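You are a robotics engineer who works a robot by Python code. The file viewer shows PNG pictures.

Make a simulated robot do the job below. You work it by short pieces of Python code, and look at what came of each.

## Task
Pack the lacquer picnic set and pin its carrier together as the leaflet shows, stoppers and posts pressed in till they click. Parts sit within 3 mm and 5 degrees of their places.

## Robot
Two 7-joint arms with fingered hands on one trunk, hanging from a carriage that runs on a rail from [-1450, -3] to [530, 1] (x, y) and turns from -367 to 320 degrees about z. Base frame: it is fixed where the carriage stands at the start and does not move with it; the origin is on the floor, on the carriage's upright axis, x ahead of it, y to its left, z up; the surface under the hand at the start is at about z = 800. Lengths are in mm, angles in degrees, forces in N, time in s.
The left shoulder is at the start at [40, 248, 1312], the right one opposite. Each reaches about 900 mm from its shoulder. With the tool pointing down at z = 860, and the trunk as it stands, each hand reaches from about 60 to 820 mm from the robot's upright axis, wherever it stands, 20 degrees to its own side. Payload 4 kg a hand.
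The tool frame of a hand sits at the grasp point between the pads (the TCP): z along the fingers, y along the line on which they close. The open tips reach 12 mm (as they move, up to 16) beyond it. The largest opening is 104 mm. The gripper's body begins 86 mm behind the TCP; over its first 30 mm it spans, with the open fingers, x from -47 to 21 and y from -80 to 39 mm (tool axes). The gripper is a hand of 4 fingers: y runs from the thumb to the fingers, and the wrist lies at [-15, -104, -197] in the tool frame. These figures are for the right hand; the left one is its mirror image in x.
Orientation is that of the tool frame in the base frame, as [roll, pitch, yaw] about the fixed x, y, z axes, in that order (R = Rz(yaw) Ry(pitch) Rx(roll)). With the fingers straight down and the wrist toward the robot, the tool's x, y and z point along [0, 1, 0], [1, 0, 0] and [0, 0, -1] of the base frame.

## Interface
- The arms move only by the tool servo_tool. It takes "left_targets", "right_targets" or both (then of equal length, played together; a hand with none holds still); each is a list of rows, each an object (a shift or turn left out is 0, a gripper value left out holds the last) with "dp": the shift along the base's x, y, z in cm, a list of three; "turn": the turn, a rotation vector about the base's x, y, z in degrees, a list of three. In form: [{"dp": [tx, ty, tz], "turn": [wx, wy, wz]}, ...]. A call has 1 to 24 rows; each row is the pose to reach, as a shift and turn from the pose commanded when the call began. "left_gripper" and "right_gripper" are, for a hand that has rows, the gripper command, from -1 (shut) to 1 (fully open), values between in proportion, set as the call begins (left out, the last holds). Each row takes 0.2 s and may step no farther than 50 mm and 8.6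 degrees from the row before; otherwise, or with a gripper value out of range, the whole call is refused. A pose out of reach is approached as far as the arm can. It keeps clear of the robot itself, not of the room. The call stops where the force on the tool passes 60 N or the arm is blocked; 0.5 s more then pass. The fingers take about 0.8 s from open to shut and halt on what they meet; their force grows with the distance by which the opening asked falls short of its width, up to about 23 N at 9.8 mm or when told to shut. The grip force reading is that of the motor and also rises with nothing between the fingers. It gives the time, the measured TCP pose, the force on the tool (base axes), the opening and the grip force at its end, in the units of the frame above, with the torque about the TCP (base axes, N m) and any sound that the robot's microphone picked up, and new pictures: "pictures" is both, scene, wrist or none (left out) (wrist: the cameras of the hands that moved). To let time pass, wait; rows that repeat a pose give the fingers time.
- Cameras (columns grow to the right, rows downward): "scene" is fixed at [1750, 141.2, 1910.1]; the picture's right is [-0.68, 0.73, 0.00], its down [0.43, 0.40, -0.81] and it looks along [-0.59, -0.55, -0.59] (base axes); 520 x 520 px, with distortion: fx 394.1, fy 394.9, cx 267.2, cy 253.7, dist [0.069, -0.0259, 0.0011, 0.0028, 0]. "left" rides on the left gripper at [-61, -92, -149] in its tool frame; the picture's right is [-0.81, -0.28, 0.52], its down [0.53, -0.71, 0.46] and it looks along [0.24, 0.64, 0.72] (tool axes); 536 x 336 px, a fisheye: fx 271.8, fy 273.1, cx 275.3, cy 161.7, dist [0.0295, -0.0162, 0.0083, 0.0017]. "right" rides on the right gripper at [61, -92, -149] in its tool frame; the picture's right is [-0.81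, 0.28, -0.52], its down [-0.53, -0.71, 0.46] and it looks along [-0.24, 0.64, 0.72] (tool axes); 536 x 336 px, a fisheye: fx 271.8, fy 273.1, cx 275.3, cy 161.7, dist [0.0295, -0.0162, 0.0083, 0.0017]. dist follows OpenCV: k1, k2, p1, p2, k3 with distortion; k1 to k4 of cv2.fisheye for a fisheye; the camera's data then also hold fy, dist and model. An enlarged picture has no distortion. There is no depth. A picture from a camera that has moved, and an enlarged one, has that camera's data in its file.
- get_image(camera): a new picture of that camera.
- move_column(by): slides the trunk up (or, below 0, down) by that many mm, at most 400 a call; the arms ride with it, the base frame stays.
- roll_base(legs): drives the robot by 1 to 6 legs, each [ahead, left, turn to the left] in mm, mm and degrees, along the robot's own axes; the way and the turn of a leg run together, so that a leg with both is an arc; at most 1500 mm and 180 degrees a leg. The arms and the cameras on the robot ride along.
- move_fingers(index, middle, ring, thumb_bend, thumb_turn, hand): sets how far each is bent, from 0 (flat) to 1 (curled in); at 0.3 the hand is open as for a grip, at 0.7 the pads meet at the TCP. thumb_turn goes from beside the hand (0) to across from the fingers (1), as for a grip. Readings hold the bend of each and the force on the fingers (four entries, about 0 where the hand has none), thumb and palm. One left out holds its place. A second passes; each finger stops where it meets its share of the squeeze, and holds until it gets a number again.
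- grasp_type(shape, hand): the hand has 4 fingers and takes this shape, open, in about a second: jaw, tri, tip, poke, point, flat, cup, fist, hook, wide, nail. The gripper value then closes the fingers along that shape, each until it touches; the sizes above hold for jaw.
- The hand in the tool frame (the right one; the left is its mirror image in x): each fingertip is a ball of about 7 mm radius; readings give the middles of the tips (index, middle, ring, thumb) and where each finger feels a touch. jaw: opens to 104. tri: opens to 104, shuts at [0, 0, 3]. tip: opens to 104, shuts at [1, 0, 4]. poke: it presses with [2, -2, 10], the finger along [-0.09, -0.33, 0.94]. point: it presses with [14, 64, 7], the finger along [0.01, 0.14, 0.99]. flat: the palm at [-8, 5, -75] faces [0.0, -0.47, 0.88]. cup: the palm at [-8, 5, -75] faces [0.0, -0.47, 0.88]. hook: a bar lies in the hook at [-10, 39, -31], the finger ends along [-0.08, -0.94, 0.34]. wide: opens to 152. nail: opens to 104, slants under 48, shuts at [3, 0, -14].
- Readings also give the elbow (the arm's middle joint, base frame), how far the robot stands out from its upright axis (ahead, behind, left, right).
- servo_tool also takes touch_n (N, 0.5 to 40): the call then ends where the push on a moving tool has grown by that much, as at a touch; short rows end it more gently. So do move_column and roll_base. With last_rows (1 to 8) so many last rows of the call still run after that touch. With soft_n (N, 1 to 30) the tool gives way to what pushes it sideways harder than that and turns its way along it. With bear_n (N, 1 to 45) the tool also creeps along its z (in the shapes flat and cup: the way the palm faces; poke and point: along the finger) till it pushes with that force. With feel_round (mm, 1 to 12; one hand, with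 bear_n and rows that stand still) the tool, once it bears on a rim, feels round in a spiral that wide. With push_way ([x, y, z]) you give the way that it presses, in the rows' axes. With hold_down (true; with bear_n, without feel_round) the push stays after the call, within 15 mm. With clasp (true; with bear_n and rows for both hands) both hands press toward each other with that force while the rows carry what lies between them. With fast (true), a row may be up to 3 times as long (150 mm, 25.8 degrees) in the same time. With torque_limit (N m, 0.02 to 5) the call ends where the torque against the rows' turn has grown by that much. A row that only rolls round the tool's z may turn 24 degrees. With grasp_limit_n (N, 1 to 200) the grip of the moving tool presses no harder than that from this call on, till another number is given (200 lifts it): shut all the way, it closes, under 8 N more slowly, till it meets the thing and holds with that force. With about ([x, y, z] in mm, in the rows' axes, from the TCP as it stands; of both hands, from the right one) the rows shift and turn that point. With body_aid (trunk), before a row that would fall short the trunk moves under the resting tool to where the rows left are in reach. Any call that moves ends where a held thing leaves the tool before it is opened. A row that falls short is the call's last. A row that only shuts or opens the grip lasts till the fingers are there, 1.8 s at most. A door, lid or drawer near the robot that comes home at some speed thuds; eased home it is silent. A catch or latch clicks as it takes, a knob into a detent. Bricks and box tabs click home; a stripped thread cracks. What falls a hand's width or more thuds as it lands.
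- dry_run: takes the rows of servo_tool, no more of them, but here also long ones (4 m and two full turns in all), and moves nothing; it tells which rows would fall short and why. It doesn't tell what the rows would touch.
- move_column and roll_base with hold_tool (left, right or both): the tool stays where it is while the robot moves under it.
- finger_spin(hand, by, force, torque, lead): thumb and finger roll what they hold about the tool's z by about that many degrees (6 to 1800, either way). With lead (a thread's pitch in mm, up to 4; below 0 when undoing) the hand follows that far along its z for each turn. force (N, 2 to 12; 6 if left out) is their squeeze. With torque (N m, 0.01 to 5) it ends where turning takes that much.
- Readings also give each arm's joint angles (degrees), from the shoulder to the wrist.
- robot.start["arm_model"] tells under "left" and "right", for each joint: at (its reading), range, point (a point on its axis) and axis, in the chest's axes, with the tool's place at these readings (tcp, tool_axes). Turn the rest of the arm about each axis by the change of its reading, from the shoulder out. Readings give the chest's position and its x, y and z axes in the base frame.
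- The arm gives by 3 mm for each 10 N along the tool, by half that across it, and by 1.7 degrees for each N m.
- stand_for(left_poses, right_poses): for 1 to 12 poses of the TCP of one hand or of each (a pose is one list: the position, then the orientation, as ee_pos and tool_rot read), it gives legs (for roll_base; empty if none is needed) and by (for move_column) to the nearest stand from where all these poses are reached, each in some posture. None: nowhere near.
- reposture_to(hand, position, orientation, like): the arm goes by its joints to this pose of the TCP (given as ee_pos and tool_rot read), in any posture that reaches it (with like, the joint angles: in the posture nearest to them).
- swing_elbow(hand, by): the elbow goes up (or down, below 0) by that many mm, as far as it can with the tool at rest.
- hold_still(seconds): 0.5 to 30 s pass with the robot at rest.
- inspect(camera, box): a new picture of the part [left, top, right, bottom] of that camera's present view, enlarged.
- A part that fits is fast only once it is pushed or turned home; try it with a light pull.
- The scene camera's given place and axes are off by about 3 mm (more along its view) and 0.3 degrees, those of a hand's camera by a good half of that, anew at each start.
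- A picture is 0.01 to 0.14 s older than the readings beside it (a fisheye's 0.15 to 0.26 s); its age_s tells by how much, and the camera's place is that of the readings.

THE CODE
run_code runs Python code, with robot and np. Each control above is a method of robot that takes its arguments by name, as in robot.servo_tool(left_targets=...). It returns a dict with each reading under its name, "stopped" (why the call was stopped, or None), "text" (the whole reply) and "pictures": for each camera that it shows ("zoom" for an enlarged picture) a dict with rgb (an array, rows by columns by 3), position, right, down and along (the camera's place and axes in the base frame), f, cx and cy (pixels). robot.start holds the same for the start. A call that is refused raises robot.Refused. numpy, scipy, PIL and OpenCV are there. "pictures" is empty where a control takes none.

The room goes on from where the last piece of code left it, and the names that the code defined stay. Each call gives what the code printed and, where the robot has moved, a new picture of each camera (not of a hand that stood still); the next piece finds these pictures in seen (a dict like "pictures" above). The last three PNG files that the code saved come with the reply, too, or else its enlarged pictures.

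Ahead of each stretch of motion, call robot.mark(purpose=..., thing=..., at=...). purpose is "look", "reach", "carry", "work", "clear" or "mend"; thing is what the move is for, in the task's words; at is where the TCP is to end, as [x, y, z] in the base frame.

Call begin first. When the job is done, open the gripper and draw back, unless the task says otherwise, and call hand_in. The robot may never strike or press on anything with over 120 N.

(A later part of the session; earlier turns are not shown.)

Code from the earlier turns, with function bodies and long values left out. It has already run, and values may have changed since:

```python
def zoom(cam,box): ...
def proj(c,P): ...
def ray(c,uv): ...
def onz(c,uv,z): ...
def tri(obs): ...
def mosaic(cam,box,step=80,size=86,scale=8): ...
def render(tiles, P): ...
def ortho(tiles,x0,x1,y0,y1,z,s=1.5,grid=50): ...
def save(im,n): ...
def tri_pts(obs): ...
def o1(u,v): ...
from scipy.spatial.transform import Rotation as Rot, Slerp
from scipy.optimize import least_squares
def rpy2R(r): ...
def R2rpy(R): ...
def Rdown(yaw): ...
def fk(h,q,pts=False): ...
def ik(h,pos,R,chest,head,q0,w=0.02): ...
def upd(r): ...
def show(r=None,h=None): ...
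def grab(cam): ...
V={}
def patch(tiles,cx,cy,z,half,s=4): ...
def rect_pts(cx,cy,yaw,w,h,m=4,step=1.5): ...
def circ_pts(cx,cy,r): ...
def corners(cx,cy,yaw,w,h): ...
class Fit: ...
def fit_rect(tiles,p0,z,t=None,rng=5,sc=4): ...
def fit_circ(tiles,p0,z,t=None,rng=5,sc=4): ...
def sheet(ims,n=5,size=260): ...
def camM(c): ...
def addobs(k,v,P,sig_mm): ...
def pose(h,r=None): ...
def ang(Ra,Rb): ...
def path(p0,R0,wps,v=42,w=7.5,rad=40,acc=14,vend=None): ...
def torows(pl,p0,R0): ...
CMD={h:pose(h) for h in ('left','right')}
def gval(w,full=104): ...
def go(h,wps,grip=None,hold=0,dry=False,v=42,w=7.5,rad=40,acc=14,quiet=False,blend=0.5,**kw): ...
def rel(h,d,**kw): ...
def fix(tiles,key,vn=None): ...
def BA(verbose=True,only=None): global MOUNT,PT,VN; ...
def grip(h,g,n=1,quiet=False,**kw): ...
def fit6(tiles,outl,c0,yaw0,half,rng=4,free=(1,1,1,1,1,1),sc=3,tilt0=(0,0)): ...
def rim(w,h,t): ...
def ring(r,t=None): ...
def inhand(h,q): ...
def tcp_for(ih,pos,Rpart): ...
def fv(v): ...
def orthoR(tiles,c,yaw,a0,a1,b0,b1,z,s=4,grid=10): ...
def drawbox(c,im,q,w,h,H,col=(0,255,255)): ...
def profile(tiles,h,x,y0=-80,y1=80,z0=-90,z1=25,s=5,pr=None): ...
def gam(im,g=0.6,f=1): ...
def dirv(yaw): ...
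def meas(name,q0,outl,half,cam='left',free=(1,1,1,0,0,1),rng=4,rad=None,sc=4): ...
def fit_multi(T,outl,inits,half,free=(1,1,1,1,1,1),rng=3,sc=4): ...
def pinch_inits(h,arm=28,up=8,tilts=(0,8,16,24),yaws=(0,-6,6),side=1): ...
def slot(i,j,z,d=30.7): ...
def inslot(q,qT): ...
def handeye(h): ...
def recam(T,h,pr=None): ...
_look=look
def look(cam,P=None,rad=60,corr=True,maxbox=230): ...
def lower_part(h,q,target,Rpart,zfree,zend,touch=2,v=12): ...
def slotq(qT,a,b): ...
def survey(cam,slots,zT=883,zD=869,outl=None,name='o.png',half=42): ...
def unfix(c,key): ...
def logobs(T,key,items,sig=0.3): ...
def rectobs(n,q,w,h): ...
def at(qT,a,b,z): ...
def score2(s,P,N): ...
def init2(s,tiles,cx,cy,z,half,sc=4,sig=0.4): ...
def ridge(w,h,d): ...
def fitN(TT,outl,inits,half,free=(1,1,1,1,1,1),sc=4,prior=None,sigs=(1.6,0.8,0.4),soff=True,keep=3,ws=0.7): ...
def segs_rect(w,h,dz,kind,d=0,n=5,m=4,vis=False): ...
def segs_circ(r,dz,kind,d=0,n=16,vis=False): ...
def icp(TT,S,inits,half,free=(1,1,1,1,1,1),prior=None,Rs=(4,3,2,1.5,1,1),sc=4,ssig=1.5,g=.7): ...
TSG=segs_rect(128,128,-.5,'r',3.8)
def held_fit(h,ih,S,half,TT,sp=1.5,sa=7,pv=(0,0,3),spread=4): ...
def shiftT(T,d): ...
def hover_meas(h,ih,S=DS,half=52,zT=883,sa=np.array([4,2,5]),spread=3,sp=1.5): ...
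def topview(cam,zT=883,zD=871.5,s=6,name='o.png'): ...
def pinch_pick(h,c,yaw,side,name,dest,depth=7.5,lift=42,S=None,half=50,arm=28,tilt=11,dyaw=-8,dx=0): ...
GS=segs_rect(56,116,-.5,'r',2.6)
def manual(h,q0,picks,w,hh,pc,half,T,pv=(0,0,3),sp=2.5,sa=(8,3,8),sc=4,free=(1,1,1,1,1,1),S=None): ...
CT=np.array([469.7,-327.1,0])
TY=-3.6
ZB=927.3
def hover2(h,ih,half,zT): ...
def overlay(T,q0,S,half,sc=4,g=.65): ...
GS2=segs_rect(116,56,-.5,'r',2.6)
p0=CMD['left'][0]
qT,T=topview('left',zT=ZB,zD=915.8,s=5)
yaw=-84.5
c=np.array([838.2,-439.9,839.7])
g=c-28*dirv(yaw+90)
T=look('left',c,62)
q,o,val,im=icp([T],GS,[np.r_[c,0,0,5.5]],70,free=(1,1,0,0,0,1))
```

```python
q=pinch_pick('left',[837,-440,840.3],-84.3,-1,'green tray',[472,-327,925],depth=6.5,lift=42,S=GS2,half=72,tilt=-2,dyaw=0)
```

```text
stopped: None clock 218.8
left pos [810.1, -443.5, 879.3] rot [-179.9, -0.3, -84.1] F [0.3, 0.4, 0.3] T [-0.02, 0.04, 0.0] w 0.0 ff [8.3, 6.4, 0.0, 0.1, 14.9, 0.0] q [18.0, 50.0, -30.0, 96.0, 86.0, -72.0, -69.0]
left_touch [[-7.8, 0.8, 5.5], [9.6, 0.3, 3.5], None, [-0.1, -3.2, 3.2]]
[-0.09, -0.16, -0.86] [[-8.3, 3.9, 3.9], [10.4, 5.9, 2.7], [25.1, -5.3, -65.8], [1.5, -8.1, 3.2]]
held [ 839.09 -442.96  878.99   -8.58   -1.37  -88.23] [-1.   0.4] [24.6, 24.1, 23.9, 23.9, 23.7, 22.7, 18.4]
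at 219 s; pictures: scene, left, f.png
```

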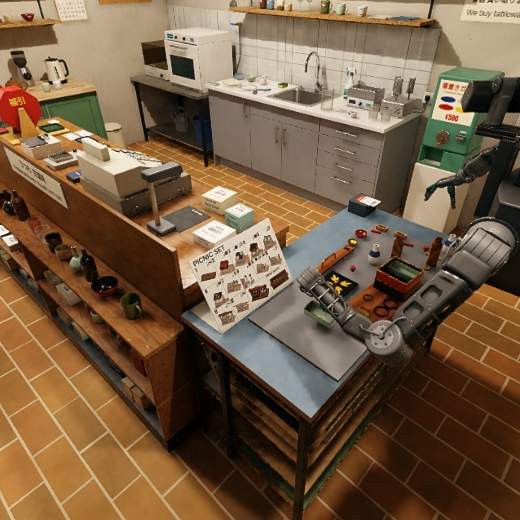

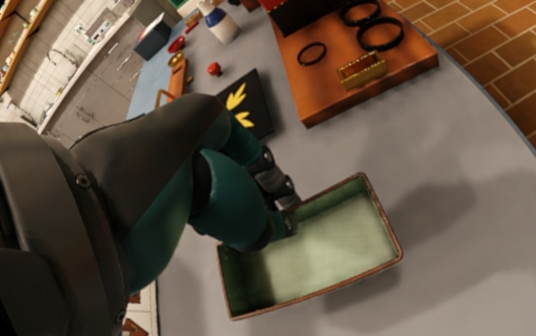

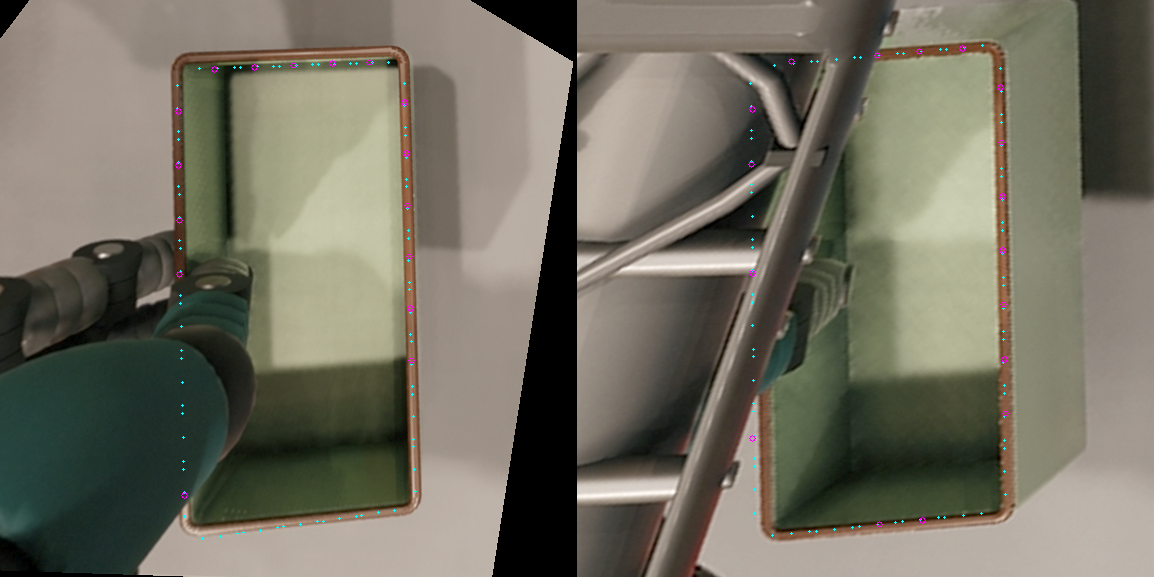

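```python
q0=pinch_inits('left',arm=28,up=6.5,tilts=(2,),yaws=(0,),side=-1)[0];T=look('left',q0[:3],60)
q=manual('left',q0,[('-x',(200,58)),('-x',(380,51)),('+y',(405,90)),('+y',(416,480)),('-y',(178,90)),('-y',(180,250)),('-y',(186,510)),('+x',(215,528)),('+x',(390,513))],116,56,q0[:3],72,T,sp=1.5)
ih=inhand('left',q)
CT=np.array([471.0,-326.5,0])
pt,Rt=tcp_for(ih,slot(1,0,963,30.6),rpy2R([0,0,TY-90]));print(pt,R2rpy(Rt))
p0=CMD['left'][0]
Rm=Slerp([0,1],Rot.from_matrix([CMD['left'][1],Rt]))(0.6).as_matrix()
r=go('left',[([p0[0]-25,p0[1]+8,975],Rm),(pt+[40,-10,18],Rt),(pt,None)],v=36,acc=10,hold=2,blend=0.7);print(r['left_fingertips'])
qT,q0,T=hover2('left',ih,72,ZB);save(overlay(T,q0,GS2,72),'f.png')
```

```text
manual [ 839.82 -440.13  881.5    -4.19   -1.34  -88.1 ] sd [0.3 0.2 0.6 0.8 0.6 0.2] res [ 0.1 -0.1 -0.2 -0.1 -0.   0.2  0.  -0.1  0.1]
[ 471.46680567 -328.63098898  958.49846109] [-175.67805482    0.94019751  -89.64432299]
stopped: None clock 222.3
left pos [473.3, -327.3, 957.9] rot [-175.9, 0.6, -89.5] F [1.1, -0.4, -0.7] T [0.01, 0.07, 0.0] w 0.0 ff [8.3, 6.5, 0.0, 0.0, 14.7, 0.0] q [31.0, 19.0, -59.0, 116.0, 51.0, -82.0, -20.0]
left_touch [[-8.0, 0.2, 4.4], [9.3, 0.6, 3.6], None, [0.3, -3.0, 2.8]]
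[[-8.3, 3.9, 3.9], [10.4, 5.9, 2.7], [25.1, -5.3, -65.8], [1.5, -8.1, 3.2]]
tier [ 472.14 -325.37  927.3     0.      0.     -3.33] [24.1]
pred [ 502.83 -327.42  962.5    -0.14   -0.25  -93.5 ] [30.8 -0.3 35.2 -0.2]
at 222 s; pictures: scene, left, f1.png, f.png
```

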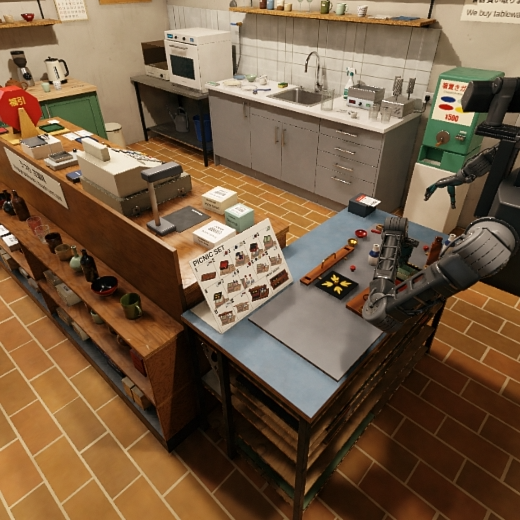

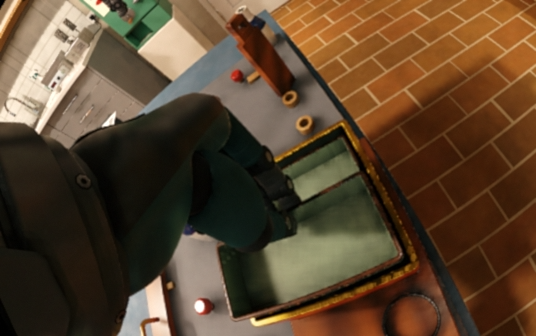

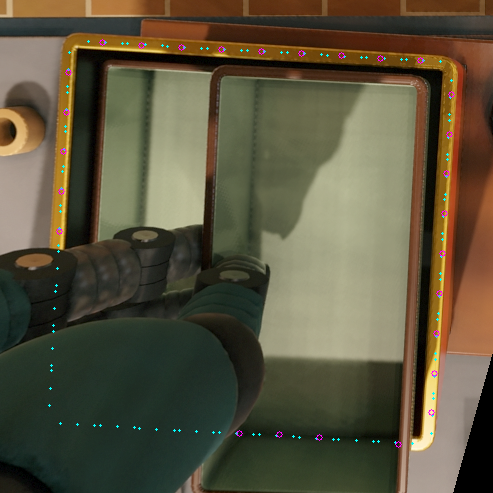

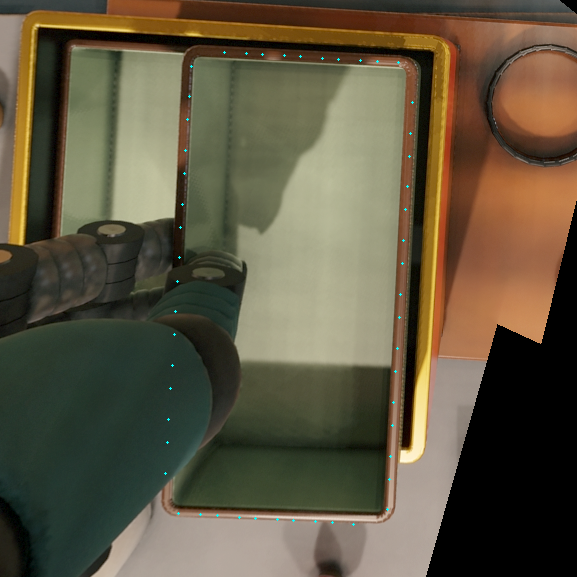

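```python
q=manual('left',q0,[('-x',(215,51)),('-x',(390,61)),('+y',(411,100)),('+y',(393,470)),('-y',(187,90)),('-y',(179,250)),('-y',(170,490)),('+x',(185,514)),('+x',(370,517))],116,56,q0[:3],72,T,sp=1.2)
qT[5]=-3.5;print(inslot(q,qT))
r=lower_part('left',q,slotq(qT,30.6,0),rpy2R([0.3,0,qT[5]-90]),933,920,touch=2.5)
T=look('left',CT+[0,0,925],70,maxbox=150)
qT,o,val,im1=icp([T],TSG,[np.r_[qT[:2],ZB,0,0,TY]],82,free=(1,1,0,0,0,1),sc=3,Rs=(4,2,1.5,1));print('tier',np.round(qT,2),val)
save(gam(orthoR(T,qT,qT[5],-72,72,-72,72,928,5),.55),'o.png')
```

```text
manual [ 503.16 -327.39  961.79   -1.81    0.25  -92.71] sd [0.2 0.2 0.6 0.7 0.6 0.2] res [-0.3  0.2  0.   0.2 -0.   0.1 -0.3  0.2 -0.1]
[31.1 -0.1 34.5  0.8]
stopped: stopped in row 3 (left hand): the force on the tool changed by as much as was asked; the commanded pose now lies on the row's line, as far along as the tool got clock 225.8
left pos [472.4, -328.4, 927.4] rot [-173.5, 0.4, -90.4] F [-0.8, -0.4, 0.5] T [0.01, 0.02, 0.01] w 0.0 ff [11.4, 6.9, 0.0, 0.0, 15.9, 0.0] q [30.0, 18.0, -62.0, 113.0, 49.0, -80.0, -22.0]
left_touch [[-7.8, 0.8, 6.4], [10.3, 0.8, 4.8], None, [0.8, -2.8, 1.8]]
part now [ 502.6 -328.5  932.3]
tier [ 472.9  -327.41  927.3     0.      0.     -3.93] [24.9]
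at 226 s; pictures: scene, left, o.png
```

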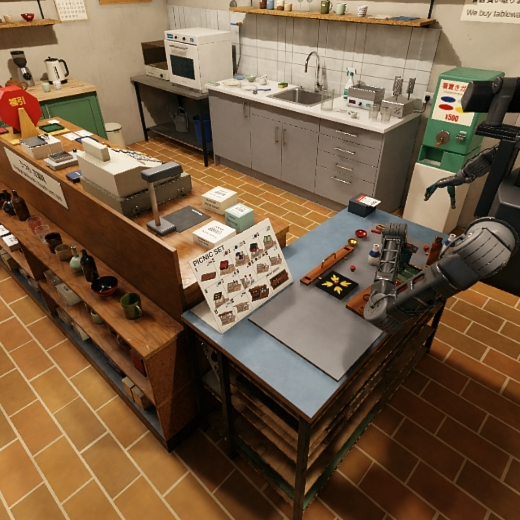

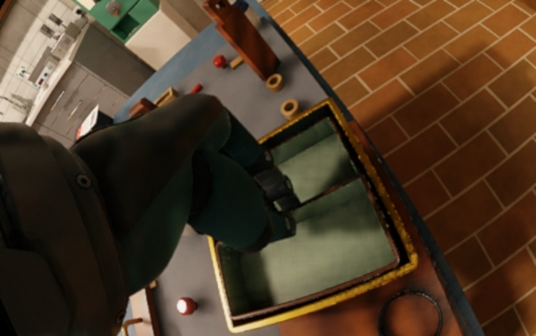

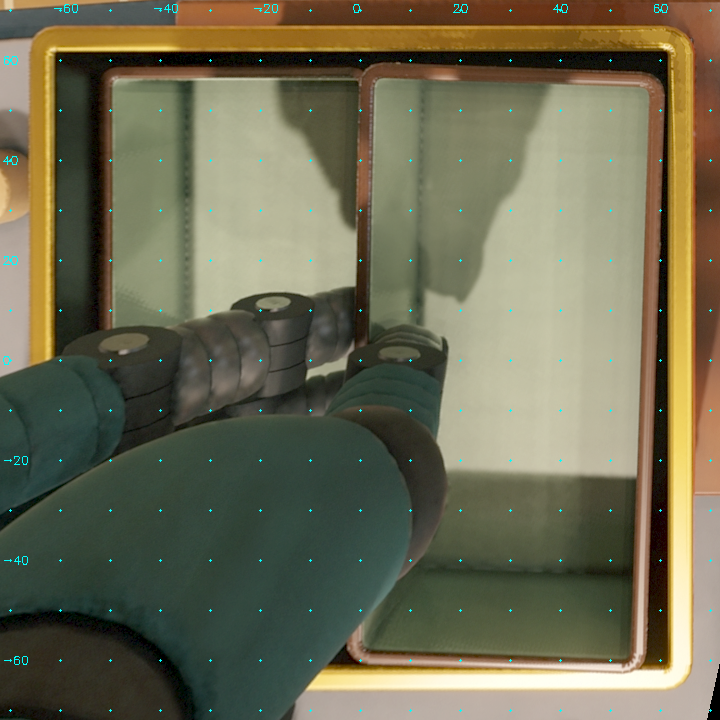

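```python
p,R=CMD['left'];Rn=rpy2R([0,0,1.4])@rpy2R([0,2.5,0])@R
r=go('left',[(p+[0.8,0.3,0.2],Rn)],v=2,acc=2,w=1.5,blend=0.5,quiet=True)
robot.mark(purpose='clear',thing='green tray',at=[500,-395,975])
r=grip('left',gval(8))
p0=CMD['left'][0]
r=go('left',[(p0+[0,0,22],None),([500,-400,975],Rdown(-55))],v=30,hold=2,blend=0.7,rad=14,quiet=True)
qT,T=topview('left',zT=ZB,zD=915.8,s=5)
```

```text
stopped: None clock 227.7
left pos [471.8, -328.5, 924.7] rot [-175.8, 0.3, -89.2] F [0.5, -0.7, 0.0] T [-0.01, 0.03, 0.02] w 7.1 ff [0.0, 0.1, 0.1, 0.1, 0.1, 0.1] q [29.0, 20.0, -60.0, 114.0, 49.0, -78.0, -22.0]
 tips [[-8.8, 9.0, 4.3], [8.9, 9.7, 4.0], [25.1, -5.3, -65.8], [1.6, -12.0, 2.8]] gf 0.0
cam differs from CMD [-1.5  0.2  2.6] 0.35
tier [ 470.94 -325.57  927.3     0.      0.     -3.91] [34.7] cam [ 70.  27. 198.]
at 230 s; pictures: scene, left, o.png
```

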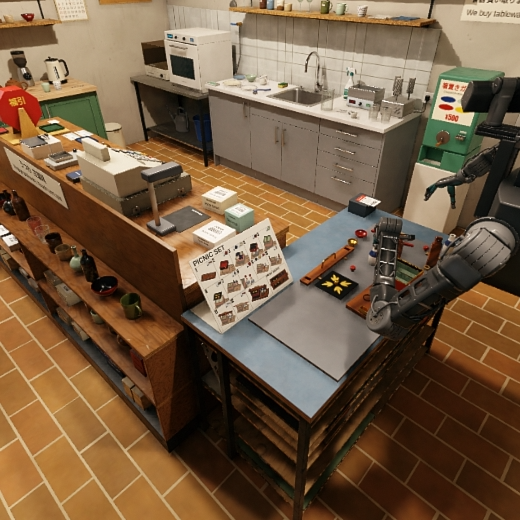

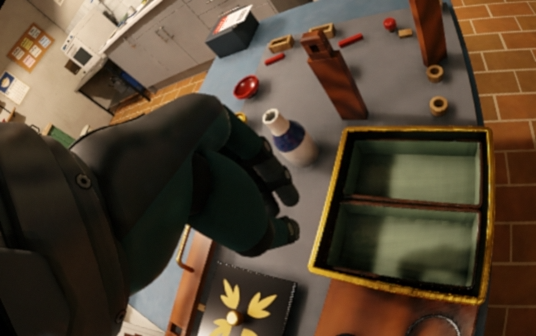

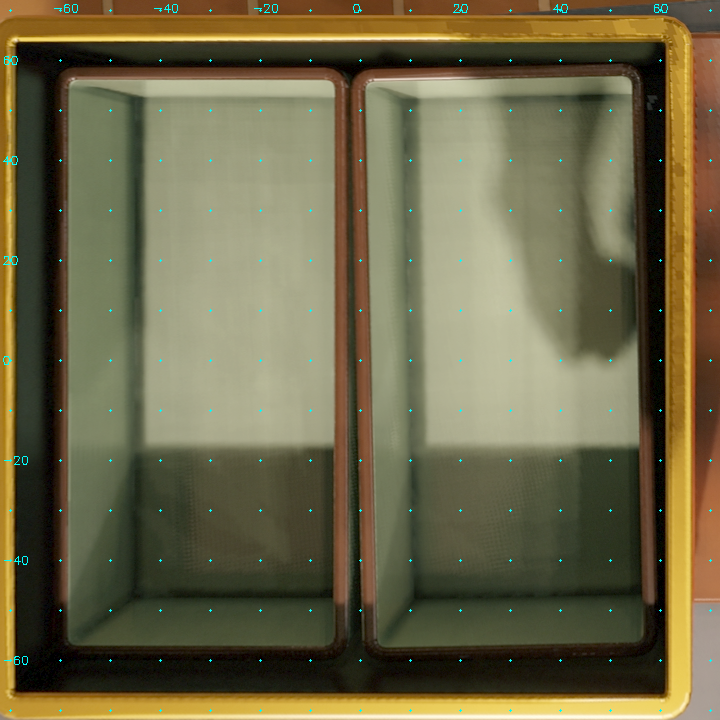

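```python
BC=(PT['sockW']+PT['sockE'])/2;d=PT['sockE']-PT['sockW'];BY=np.degrees(np.arctan2(d[1],d[0]));print(BC,BY)
FC=BC-65.5*dirv(BY);print(FC)
T=look('left',[535,-300,850],50,maxbox=120)
TR=fix(_look('right',[400,-330,860],70,False,maxbox=80),'R')
a=gam(orthoR(T,FC,BY,20,110,-20,90,837.5,6),.5);b=gam(orthoR(TR,FC,BY,-100,-10,-80,30,837.5,6),.5)
save(np.hstack([a,b]),'o.png');print(T[0]['position']-FC,TR[0]['position']-FC)
s0=fix(V['S0'],'S',VN['S0']);r0=fv('R0')
save(np.hstack([gam(orthoR(r0,FC,BY,-100,80,-80,80,837.5,4),.5),gam(orthoR(s0,FC,BY,-100,80,-80,80,837.5,4),.5)]),'o2.png')
```

```text
[ 536.94345451 -332.02020554  847.98801991] -3.6567825227948396
[ 471.57681184 -327.84264339  847.98801991]
cam differs from CMD [-1.5  0.2  2.6] 0.35
[ 69.76737936  29.12212928 277.57585471] [-314.67463434   53.18690129  365.36365755]
at 230 s; pictures: o.png, o2.png
```

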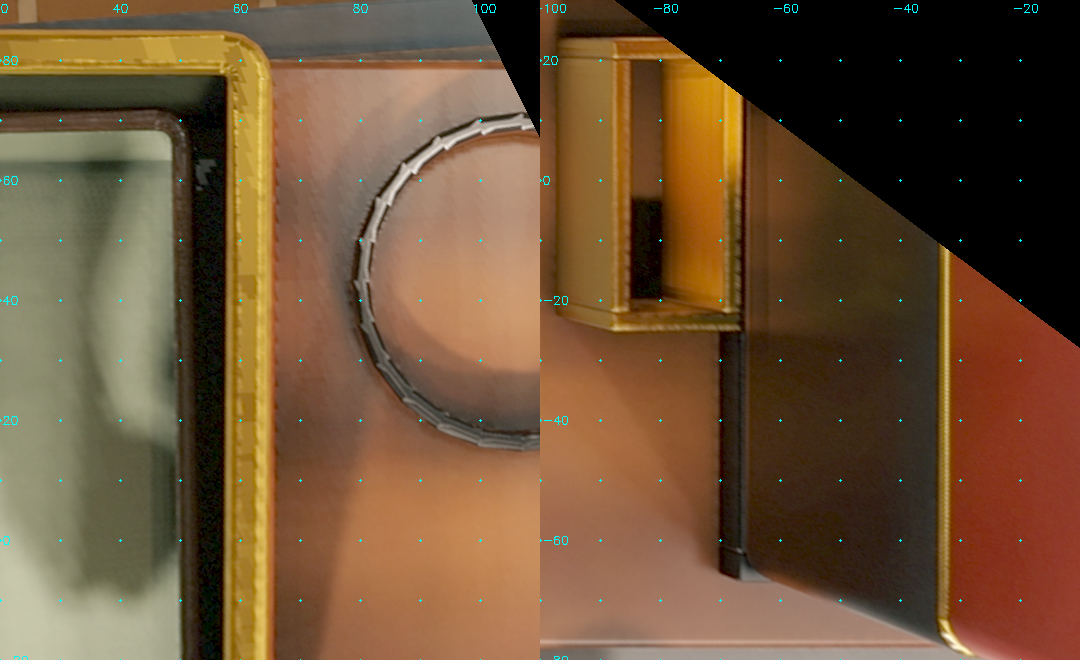

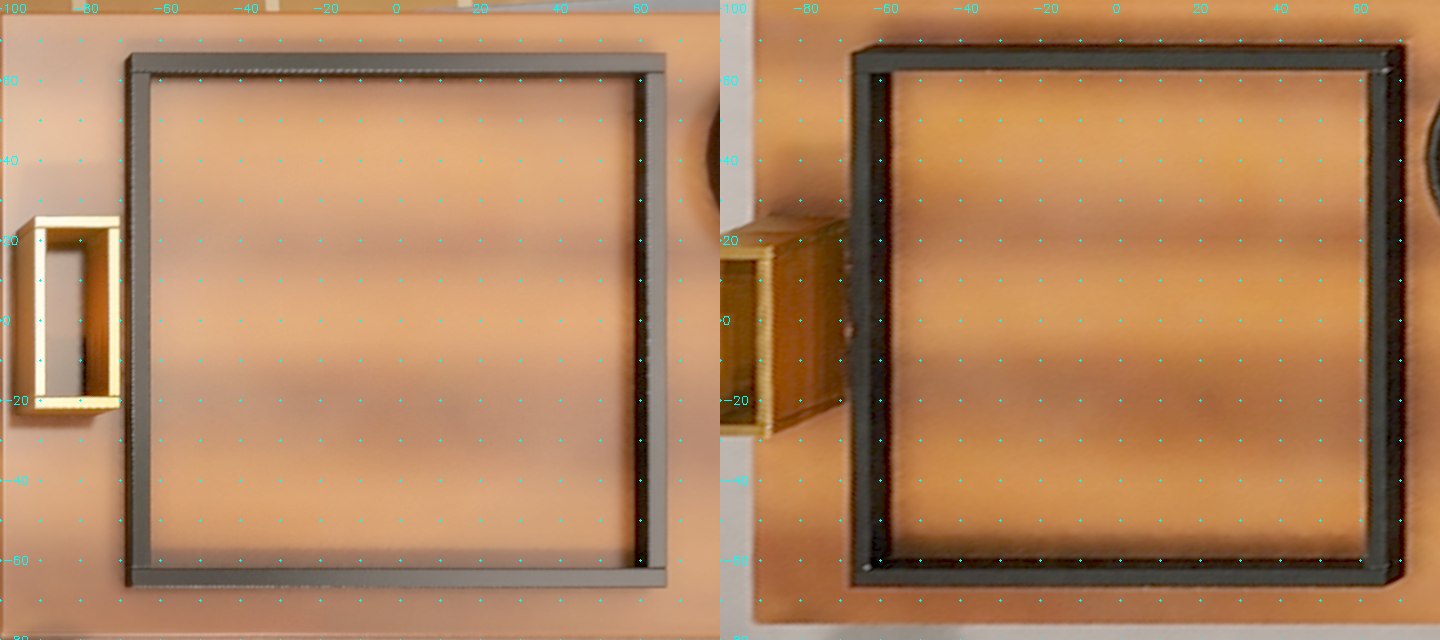

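```python
robot.mark(purpose='reach',thing='lid',at=[612.6,-524.3,840])
r=go('left',[([590,-500,960],Rdown(0)),([612.6,-524.3,885],Rdown(11.6))],grip=gval(34),hold=2,blend=0.7,rad=50);print(r['left_fingertips'])
T=look('left',[612,-524,828],76,maxbox=170);TS=look('scene',[612,-524,828],76,maxbox=80)
save(np.hstack([gam(orthoR(T,[612,-524],0,-80,80,-80,80,825,4),.6),gam(orthoR(TS,[612,-524],0,-80,80,-80,80,825,4),.6)]),'o.png');print(T[0]['position'])
z=zoom('scene',[315,265,365,305]);save(gam(z['rgb'],.6),'z.png')
```

```text
stopped: None clock 232.7
left pos [612.7, -523.9, 886.0] rot [-179.9, 0.0, 11.8] F [-0.2, 1.2, 0.3] T [0.0, 0.0, -0.02] w 33.4 ff [0.0, 0.0, 0.0, 0.0, 0.0, 0.0] q [20.0, 12.0, -42.0, 100.0, -7.0, -83.0, 52.0]
[[-8.5, 23.8, 4.3], [8.9, 23.3, 3.8], [24.2, -6.2, -54.8], [0.5, -25.3, 2.9]]
[ 535.71243306 -448.04903251 1035.76084177]
at 233 s; pictures: scene, left, o.png, z.png
```

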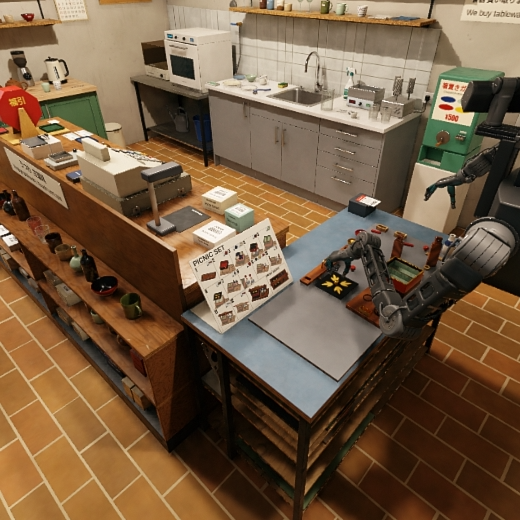

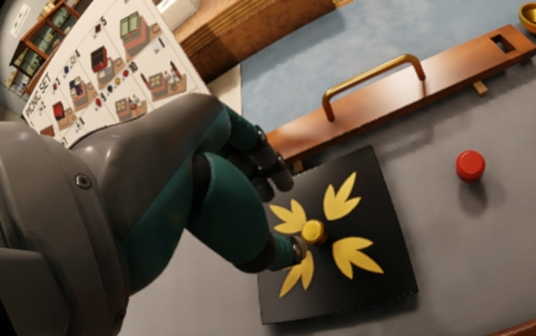

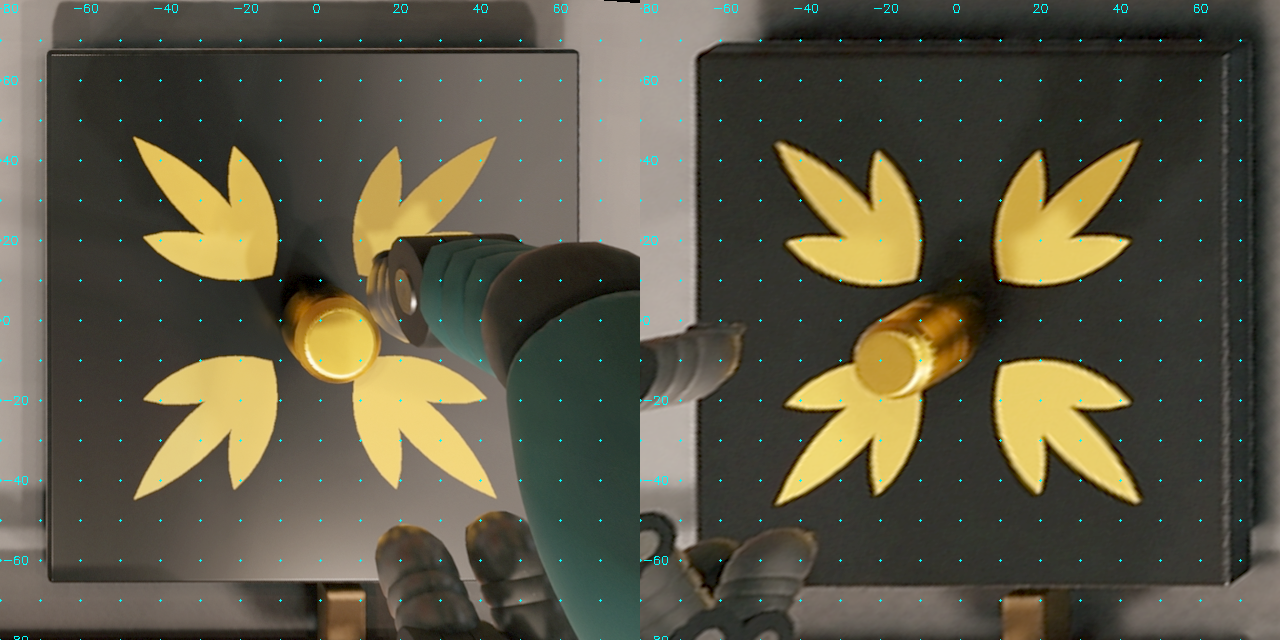

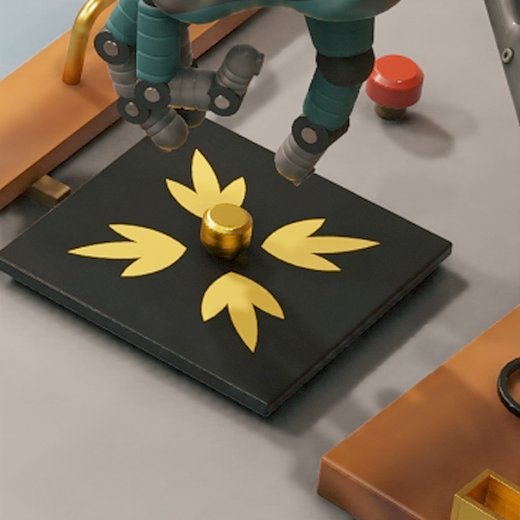

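```python
r=go('left',[([610.9,-523.5,865],None),([610.9,-523.5,840.3],None)],v=18,acc=8,rad=8,blend=0.5)
if np.linalg.norm(r['left_force'])<2.5:
    r=grip('left',-1,grasp_limit_n=16)
    robot.mark(purpose='carry',thing='lid',at=[470,-327,949])
    r=rel('left',[0,0,35],v=14,acc=7,hold=2,blend=0.6);print(r['left_mean force'],r['left_fingertips'])
    T=look('left',[611,-523.5,860],76,maxbox=170);TS=look('scene',[611,-523.5,860],76,maxbox=80)
    save(np.hstack([gam(orthoR(T,[611,-523.5],0,-80,80,-80,80,860,4),.6),gam(orthoR(TS,[611,-523.5],0,-80,80,-80,80,860,4),.6)]),'o.png')
```

```text
stopped: None clock 233.9
left pos [610.3, -522.8, 837.3] rot [-179.9, 0.0, 11.8] F [0.0, 0.3, -0.5] T [0.03, 0.03, -0.01] w 33.4 ff [0.0, 0.1, 0.0, 0.0, 0.0, 0.1] q [18.0, 12.0, -44.0, 94.0, -8.0, -76.0, 55.0]
stopped: None clock 235.3
left pos [610.0, -522.3, 837.2] rot [-179.9, 0.0, 11.8] F [0.0, 0.6, 0.6] T [0.01, 0.03, 0.0] w 12.5 ff [5.1, 5.3, 0.0, 0.0, 10.2, 0.0] q [18.0, 12.0, -44.0, 94.0, -8.0, -76.0, 55.0]
left_touch [[-5.2, 8.0, 3.6], [6.5, 9.0, 3.7], None, [-0.3, -8.7, 3.3]]
 tips [[-9.2, 11.5, 3.6], [8.4, 13.4, 4.6], [24.8, -6.2, -59.1], [0.5, -13.8, 2.9]] gf 11.5
stopped: None clock 236.7
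left pos [611.5, -525.6, 873.3] rot [-179.9, 0.0, 11.8] F [-0.4, -0.4, -1.0] T [-0.02, 0.0, 0.03] w 11.7 ff [7.1, 8.0, 0.0, 0.1, 13.9, 0.1] q [19.0, 12.0, -43.0, 98.0, -7.0, -81.0, 53.0]
left_touch [[-6.3, 7.9, 4.0], [7.3, 9.4, 3.7], None, [-0.7, -9.4, 3.8]]
[-0.08, 0.49, -1.53] [[-9.2, 11.5, 3.6], [9.0, 12.9, 2.5], [24.7, -5.5, -66.1], [0.5, -13.8, 2.9]]
at 237 s; pictures: scene, left, o.png
```

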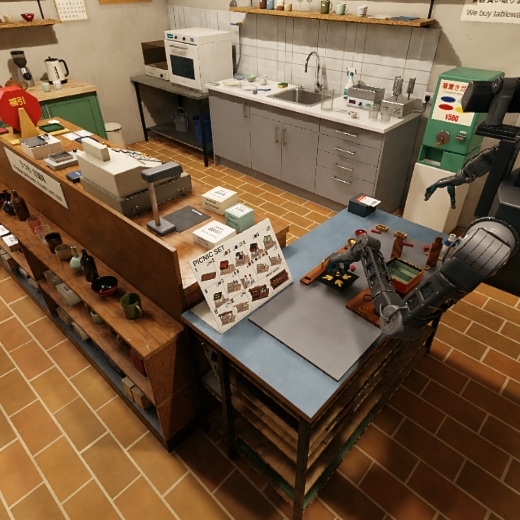

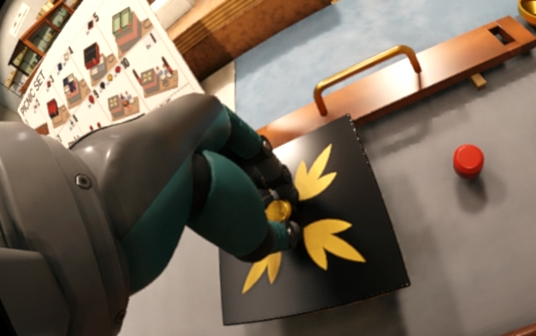

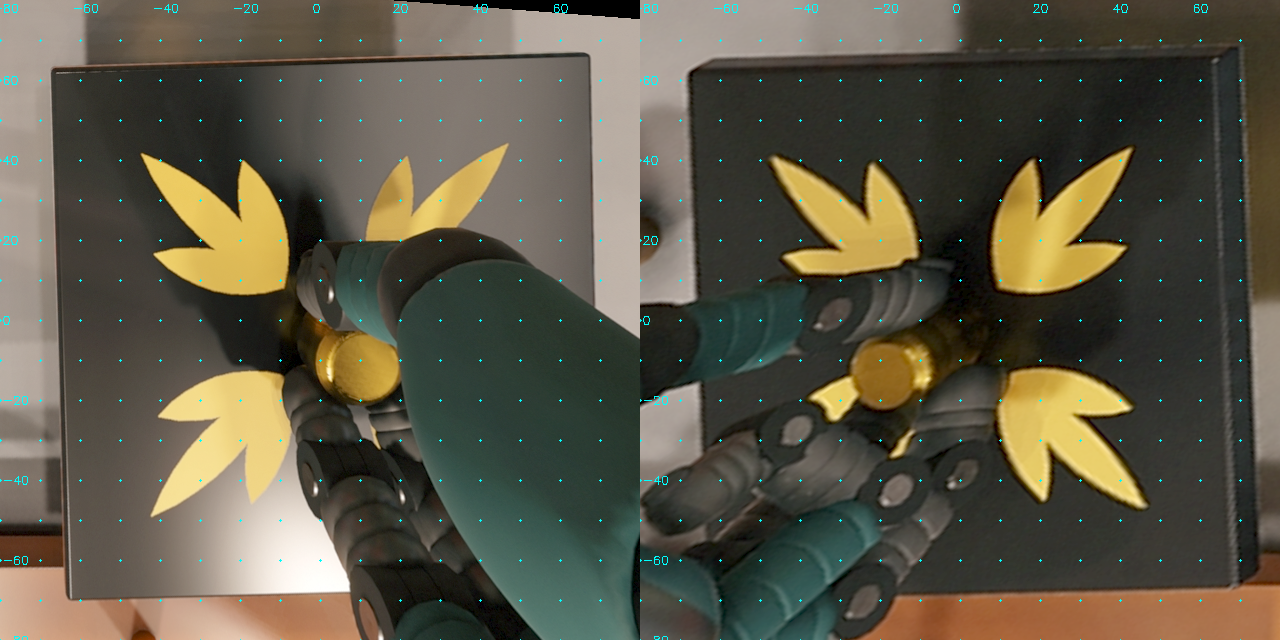

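```python
def pnp(views,q0,free=(1,1,1,1,1,1),ssig=3,prior=None):
    """views: list of (T,centre,yaw,(a0,b1),scale,[(model pt,(u,v))])"""
    q0=np.array(q0,float);free=np.array(free,bool);nf=free.sum();isS=[v[0][0]['position'][2]>1800 for v in views];so=any(isS) and not all(isS)
    def res(x):
        q=q0.copy();q[free]=x[:nf];o=x[nf:] if so else np.zeros(2);M=rpy2R(q[3:]);r=[]
        for (T,c,yaw,(a0,b1),s,pk),S in zip(views,isS):
            C=T[0]['position']
            for m,(u,v) in pk:
                Q=np.array(c)+(a0+u/s)*dirv(yaw)+(b1-v/s)*dirv(yaw+90);W=M@np.r_[m,0][:3]+q[:3]
                r+=list(((C+(W-C)*(Q[2]-C[2])/(W[2]-C[2]))[:2]+(o if S else 0)-Q[:2])/.4)
        return np.r_[r,o/ssig,prior(q) if prior else []]
    s=least_squares(res,np.r_[q0[free],[0,0] if so else []]);q=q0.copy();q[free]=s.x[:nf]
    sd=np.sqrt(np.diag(np.linalg.pinv(s.jac.T@s.jac)));print('pnp',np.round(q,2),'off',np.round(s.x[nf:],1),'sd',np.round(sd,1),'rms',round(.4*np.sqrt(np.mean(s.fun**2)),2));return q
A,B,Cc=45.2,42.8,20.4
q=pnp([(T,[611,-523.5,860],0,(-80,80),4,[((-A,A),(141,153)),((A,A),(509,143)),((-A,-A),(151,517)),((-B,Cc),(153,254)),((-Cc,B),(243,160)),((Cc,B),(406,156)),((-B,-Cc),(158,416)),((-Cc,-B),(252,503))]),
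 (TS,[611,-523.5,860],0,(-80,80),4,[((-A,A),(129,155)),((A,A),(493,146)),((A,-A),(507,508)),((Cc,B),(394,158)),((B,Cc),(488,246)),((B,-Cc),(493,409)),((Cc,-B),(405,502))])],[611,-523.5,860,0,0,1.5])
ih=inhand('left',q);print(np.round(ih[0],1))
CT=np.array([470.0,-327.0,0]);TY=-3.7
pt,Rt=tcp_for(ih,CT+[0,0,950],rpy2R([0,0,TY]));print(pt,R2rpy(Rt))
p0=CMD['left'][0]
r=go('left',[([p0[0]-5,p0[1]+5,975],None),(pt+[10,-14,22],Rt),(pt,None)],v=32,acc=9,hold=2,blend=0.7)
T=look('left',CT+[0,0,940],80,maxbox=170);TS=look('scene',CT+[0,0,935],85,maxbox=80)
save(np.hstack([gam(orthoR(T,CT,TY,-85,85,-80,85,950,4),.6),gam(orthoR(TS,CT,TY,-85,105,-80,85,950,4),.6)]),'o.png');print(T[0]['position']-CT)
```

```text
pnp [ 612.43 -525.26  861.68    0.41    0.1     1.53] off [-0.1 -0.2] sd [0.2 0.2 0.4 0.2 0.2 0.1 0.7 0.3] rms 0.23
[ 1.1  0.9 11.8]
[ 468.76229574 -326.16125402  961.81514416] [179.669817    -0.02892453   6.56165693]
stopped: None clock 240.0
left pos [468.1, -324.3, 961.7] rot [179.5, -0.4, 6.7] F [-0.2, 0.4, -1.2] T [-0.02, 0.03, -0.01] w 11.3 ff [8.5, 8.7, 0.1, 0.0, 14.2, 0.0] q [15.0, 3.0, -68.0, 120.0, -22.0, -110.0, 64.0]
left_touch [[-5.0, 7.6, 3.8], [6.6, 9.2, 2.8], None, [1.0, -8.3, 3.0]]
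[ -72.53075444   85.88969788 1110.66996989]
at 240 s; pictures: scene, left, o.png
```

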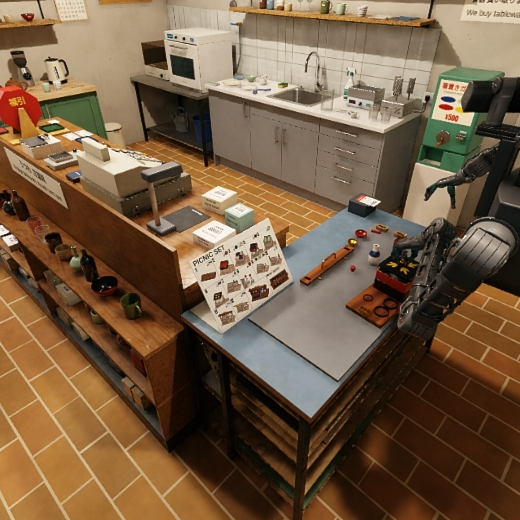

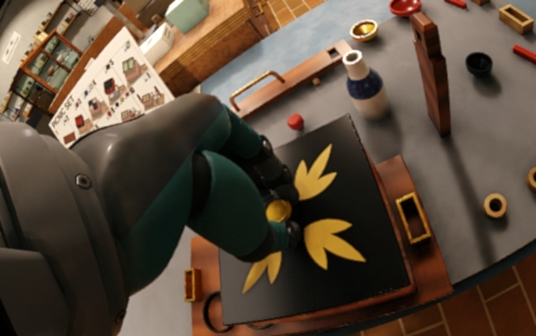

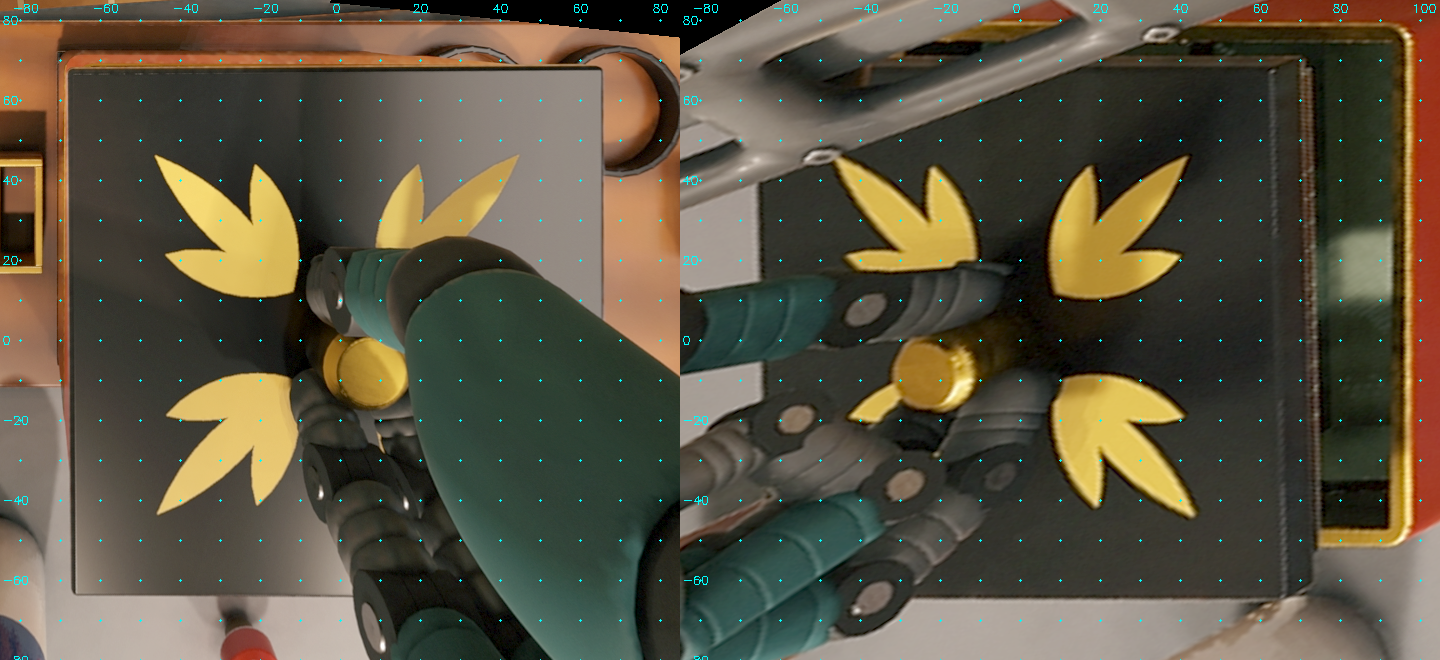

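```python
c0=CT+[0,0,950]
pkH=[((-A,A),(155,155)),((A,A),(519,155)),((-A,-A),(157,515)),((-B,Cc),(165,254)),((-Cc,B),(255,164)),((Cc,B),(419,165)),((-B,-Cc),(166,416)),((-Cc,-B),(257,505))]
pkS=[((A,A),(509,156)),((A,-A),(516,517)),((Cc,B),(410,166)),((B,Cc),(499,255)),((B,-Cc),(505,416)),((Cc,-B),(417,507)),((-Cc,B),(251,166))]
q=pnp([(T,c0,TY,(-85,85),4,pkH),(TS,c0,TY,(-85,85),4,pkS)],np.r_[c0,0,0,TY])
qS,o,val,im2=icp([TS],TSG,[np.r_[CT[:2],ZB,0,0,TY]],82,free=(1,1,0,0,0,1),sc=3,Rs=(4,2,1.5,1));print('tier S',np.round(qS,2),val)
T3=look('left',CT+[-50,50,935],40,maxbox=120)
save(np.hstack([gam(orthoR(T3,CT,TY,-100,-30,-20,80,ZB,6),.6)[:492],im2[:492]]),'o.png')
Fs=icp([T],segs_rect(18,44,-.2,'r',2.6,m=2,n=4),[np.r_[PT['sockW'][:2],848.7,0,0,TY]],34,free=(1,1,0,0,0,1));print('sockW',np.round(Fs[0],2),Fs[2],PT['sockW']);save(Fs[3],'f.png')
```

```text
pnp [ 469.41 -325.8   949.97    0.52   -0.73   -3.27] off [-0.9 -0.2] sd [0.2 0.2 0.4 0.2 0.3 0.2 0.8 0.2] rms 0.17
tier S [ 471.82 -328.55  927.3     0.      0.     -2.08] [6.7]
sockW [ 387.32 -322.2   848.7     0.      0.     -3.6 ] [9.6] [ 387.13814284 -322.44619385  847.9698829 ]
at 240 s; pictures: o.png, f.png
```

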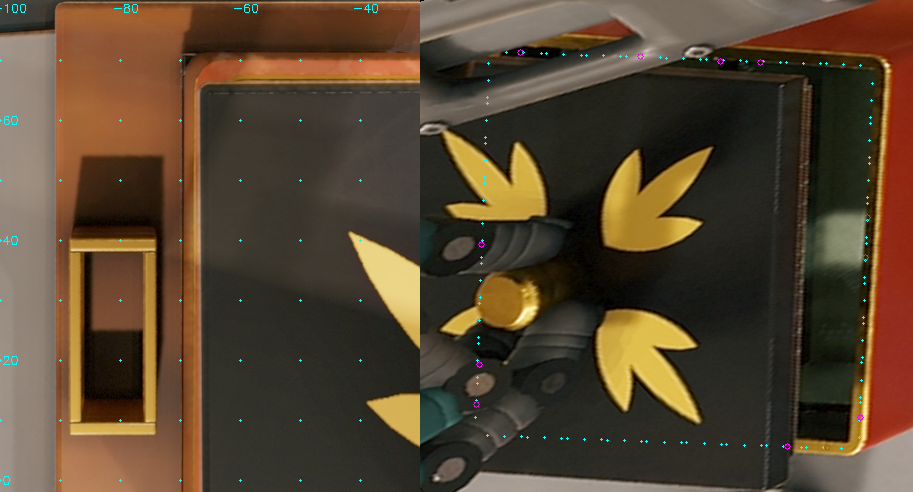

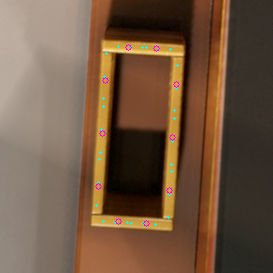

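```python
ih=inhand('left',q)
pt,Rt=tcp_for(ih,[469.3,-326.2,945],rpy2R([0,0,-3.75]))
r=go('left',[(pt,Rt)],v=3,acc=3,blend=0.3,quiet=True)
r=rel('left',[0,0,-16],v=2.5,acc=2.5,touch_n=3,quiet=True);show(r,'left')
p,R=pose('left');print('lid now',np.round(p+R@ih[0],1))
z=zoom('scene',[368,248,428,308]);save(gam(z['rgb'],.6,1.6),'z.png')
T3=look('left',CT+[-30,30,935],55,maxbox=150);save(gam(orthoR(T3,CT,TY,-85,75,-75,85,934,4),.6),'o.png')
```

```text
stopped: stopped in row 7 (left hand): the force on the tool changed by as much as was asked; the commanded pose now lies on the row's line, as far along as the tool got clock 242.6
left pos [469.9, -326.5, 944.1] rot [179.2, 0.5, 6.4] F [0.1, 0.3, -1.9] T [0.0, -0.03, 0.03] w 11.5 ff [8.5, 9.1, 0.0, 0.1, 15.0, 0.0] q [14.0, 5.0, -68.0, 119.0, -22.0, -106.0, 65.0]
left_touch [[-5.3, 6.9, 3.8], [6.9, 9.1, 2.9], None, [1.1, -8.8, 2.7]]
lid now [ 470.9 -327.5  932.3]
at 243 s; pictures: scene, left, z.png, o.png
```

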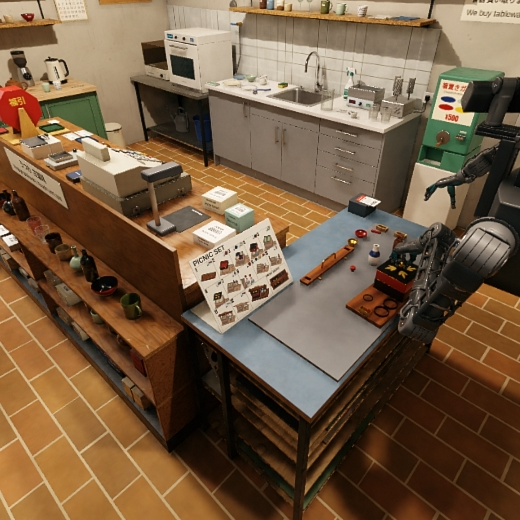

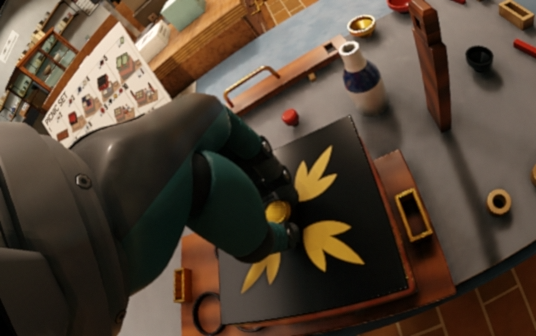

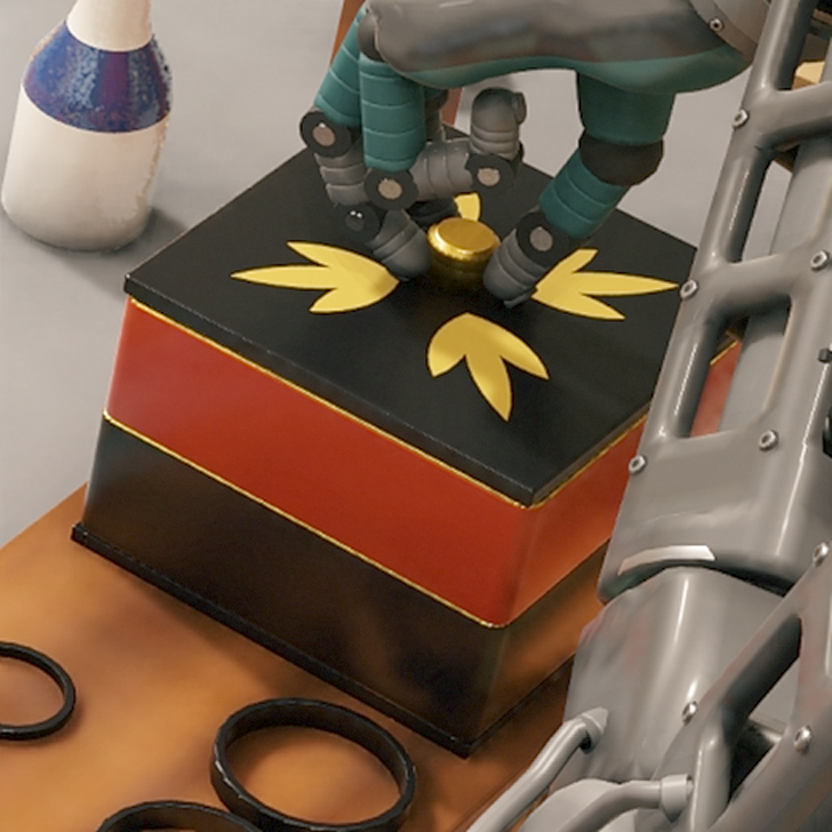

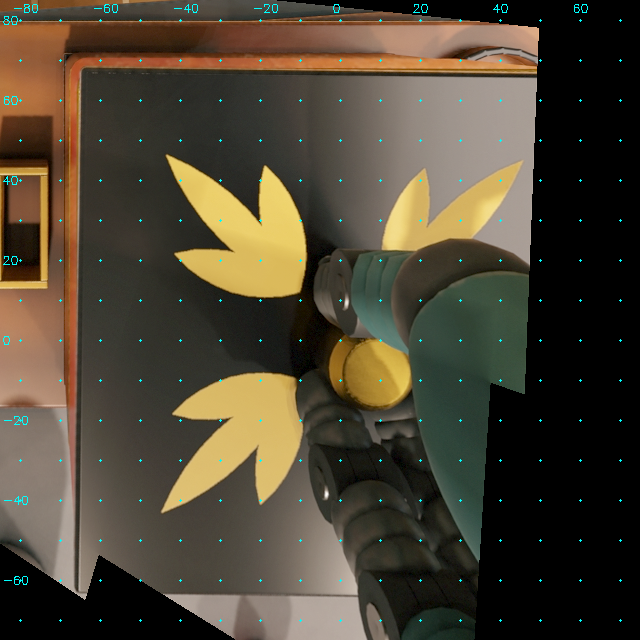

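```python
robot.mark(purpose='clear',thing='lid',at=[880,-430,970])
r=grip('left',gval(34),quiet=True)
p0=CMD['left'][0]
r=go('left',[(p0+[0,0,45],None),([700,-400,1000],Rdown(-45)),([880,-430,970],Rdown(-90))],v=46,blend=0.7,rad=30)
CMD['right']=pose('right')
go('right',[([364,-494,1000],Rdown(0)),([364,-494,905],None),([582,-293,1060],None),([582,-293,930],None)],dry=True)
T=look('left',[600,-330,870],130,maxbox=150);save(gam(orthoR(T,BC,BY,-20,180,-100,100,841,4),.7),'o.png')
```

```text
stopped: None clock 247.9
left pos [878.2, -429.9, 972.6] rot [179.5, 0.2, -90.2] F [-0.2, 0.4, 0.1] T [0.0, -0.01, 0.0] w 34.3 ff [0.1, 0.0, 0.0, 0.0, 0.0, 0.1] q [19.0, 60.0, -22.0, 99.0, 98.0, -83.0, -75.0]
every row is in reach
right fingertips at the last pose, as now bent (base frame): [[588.0, -352.0, 926.0], [571.0, -353.0, 925.0], [554.0, -353.0, 929.0], [582.0, -235.0, 928.0]]
at 248 s; pictures: scene, left, o.png
```

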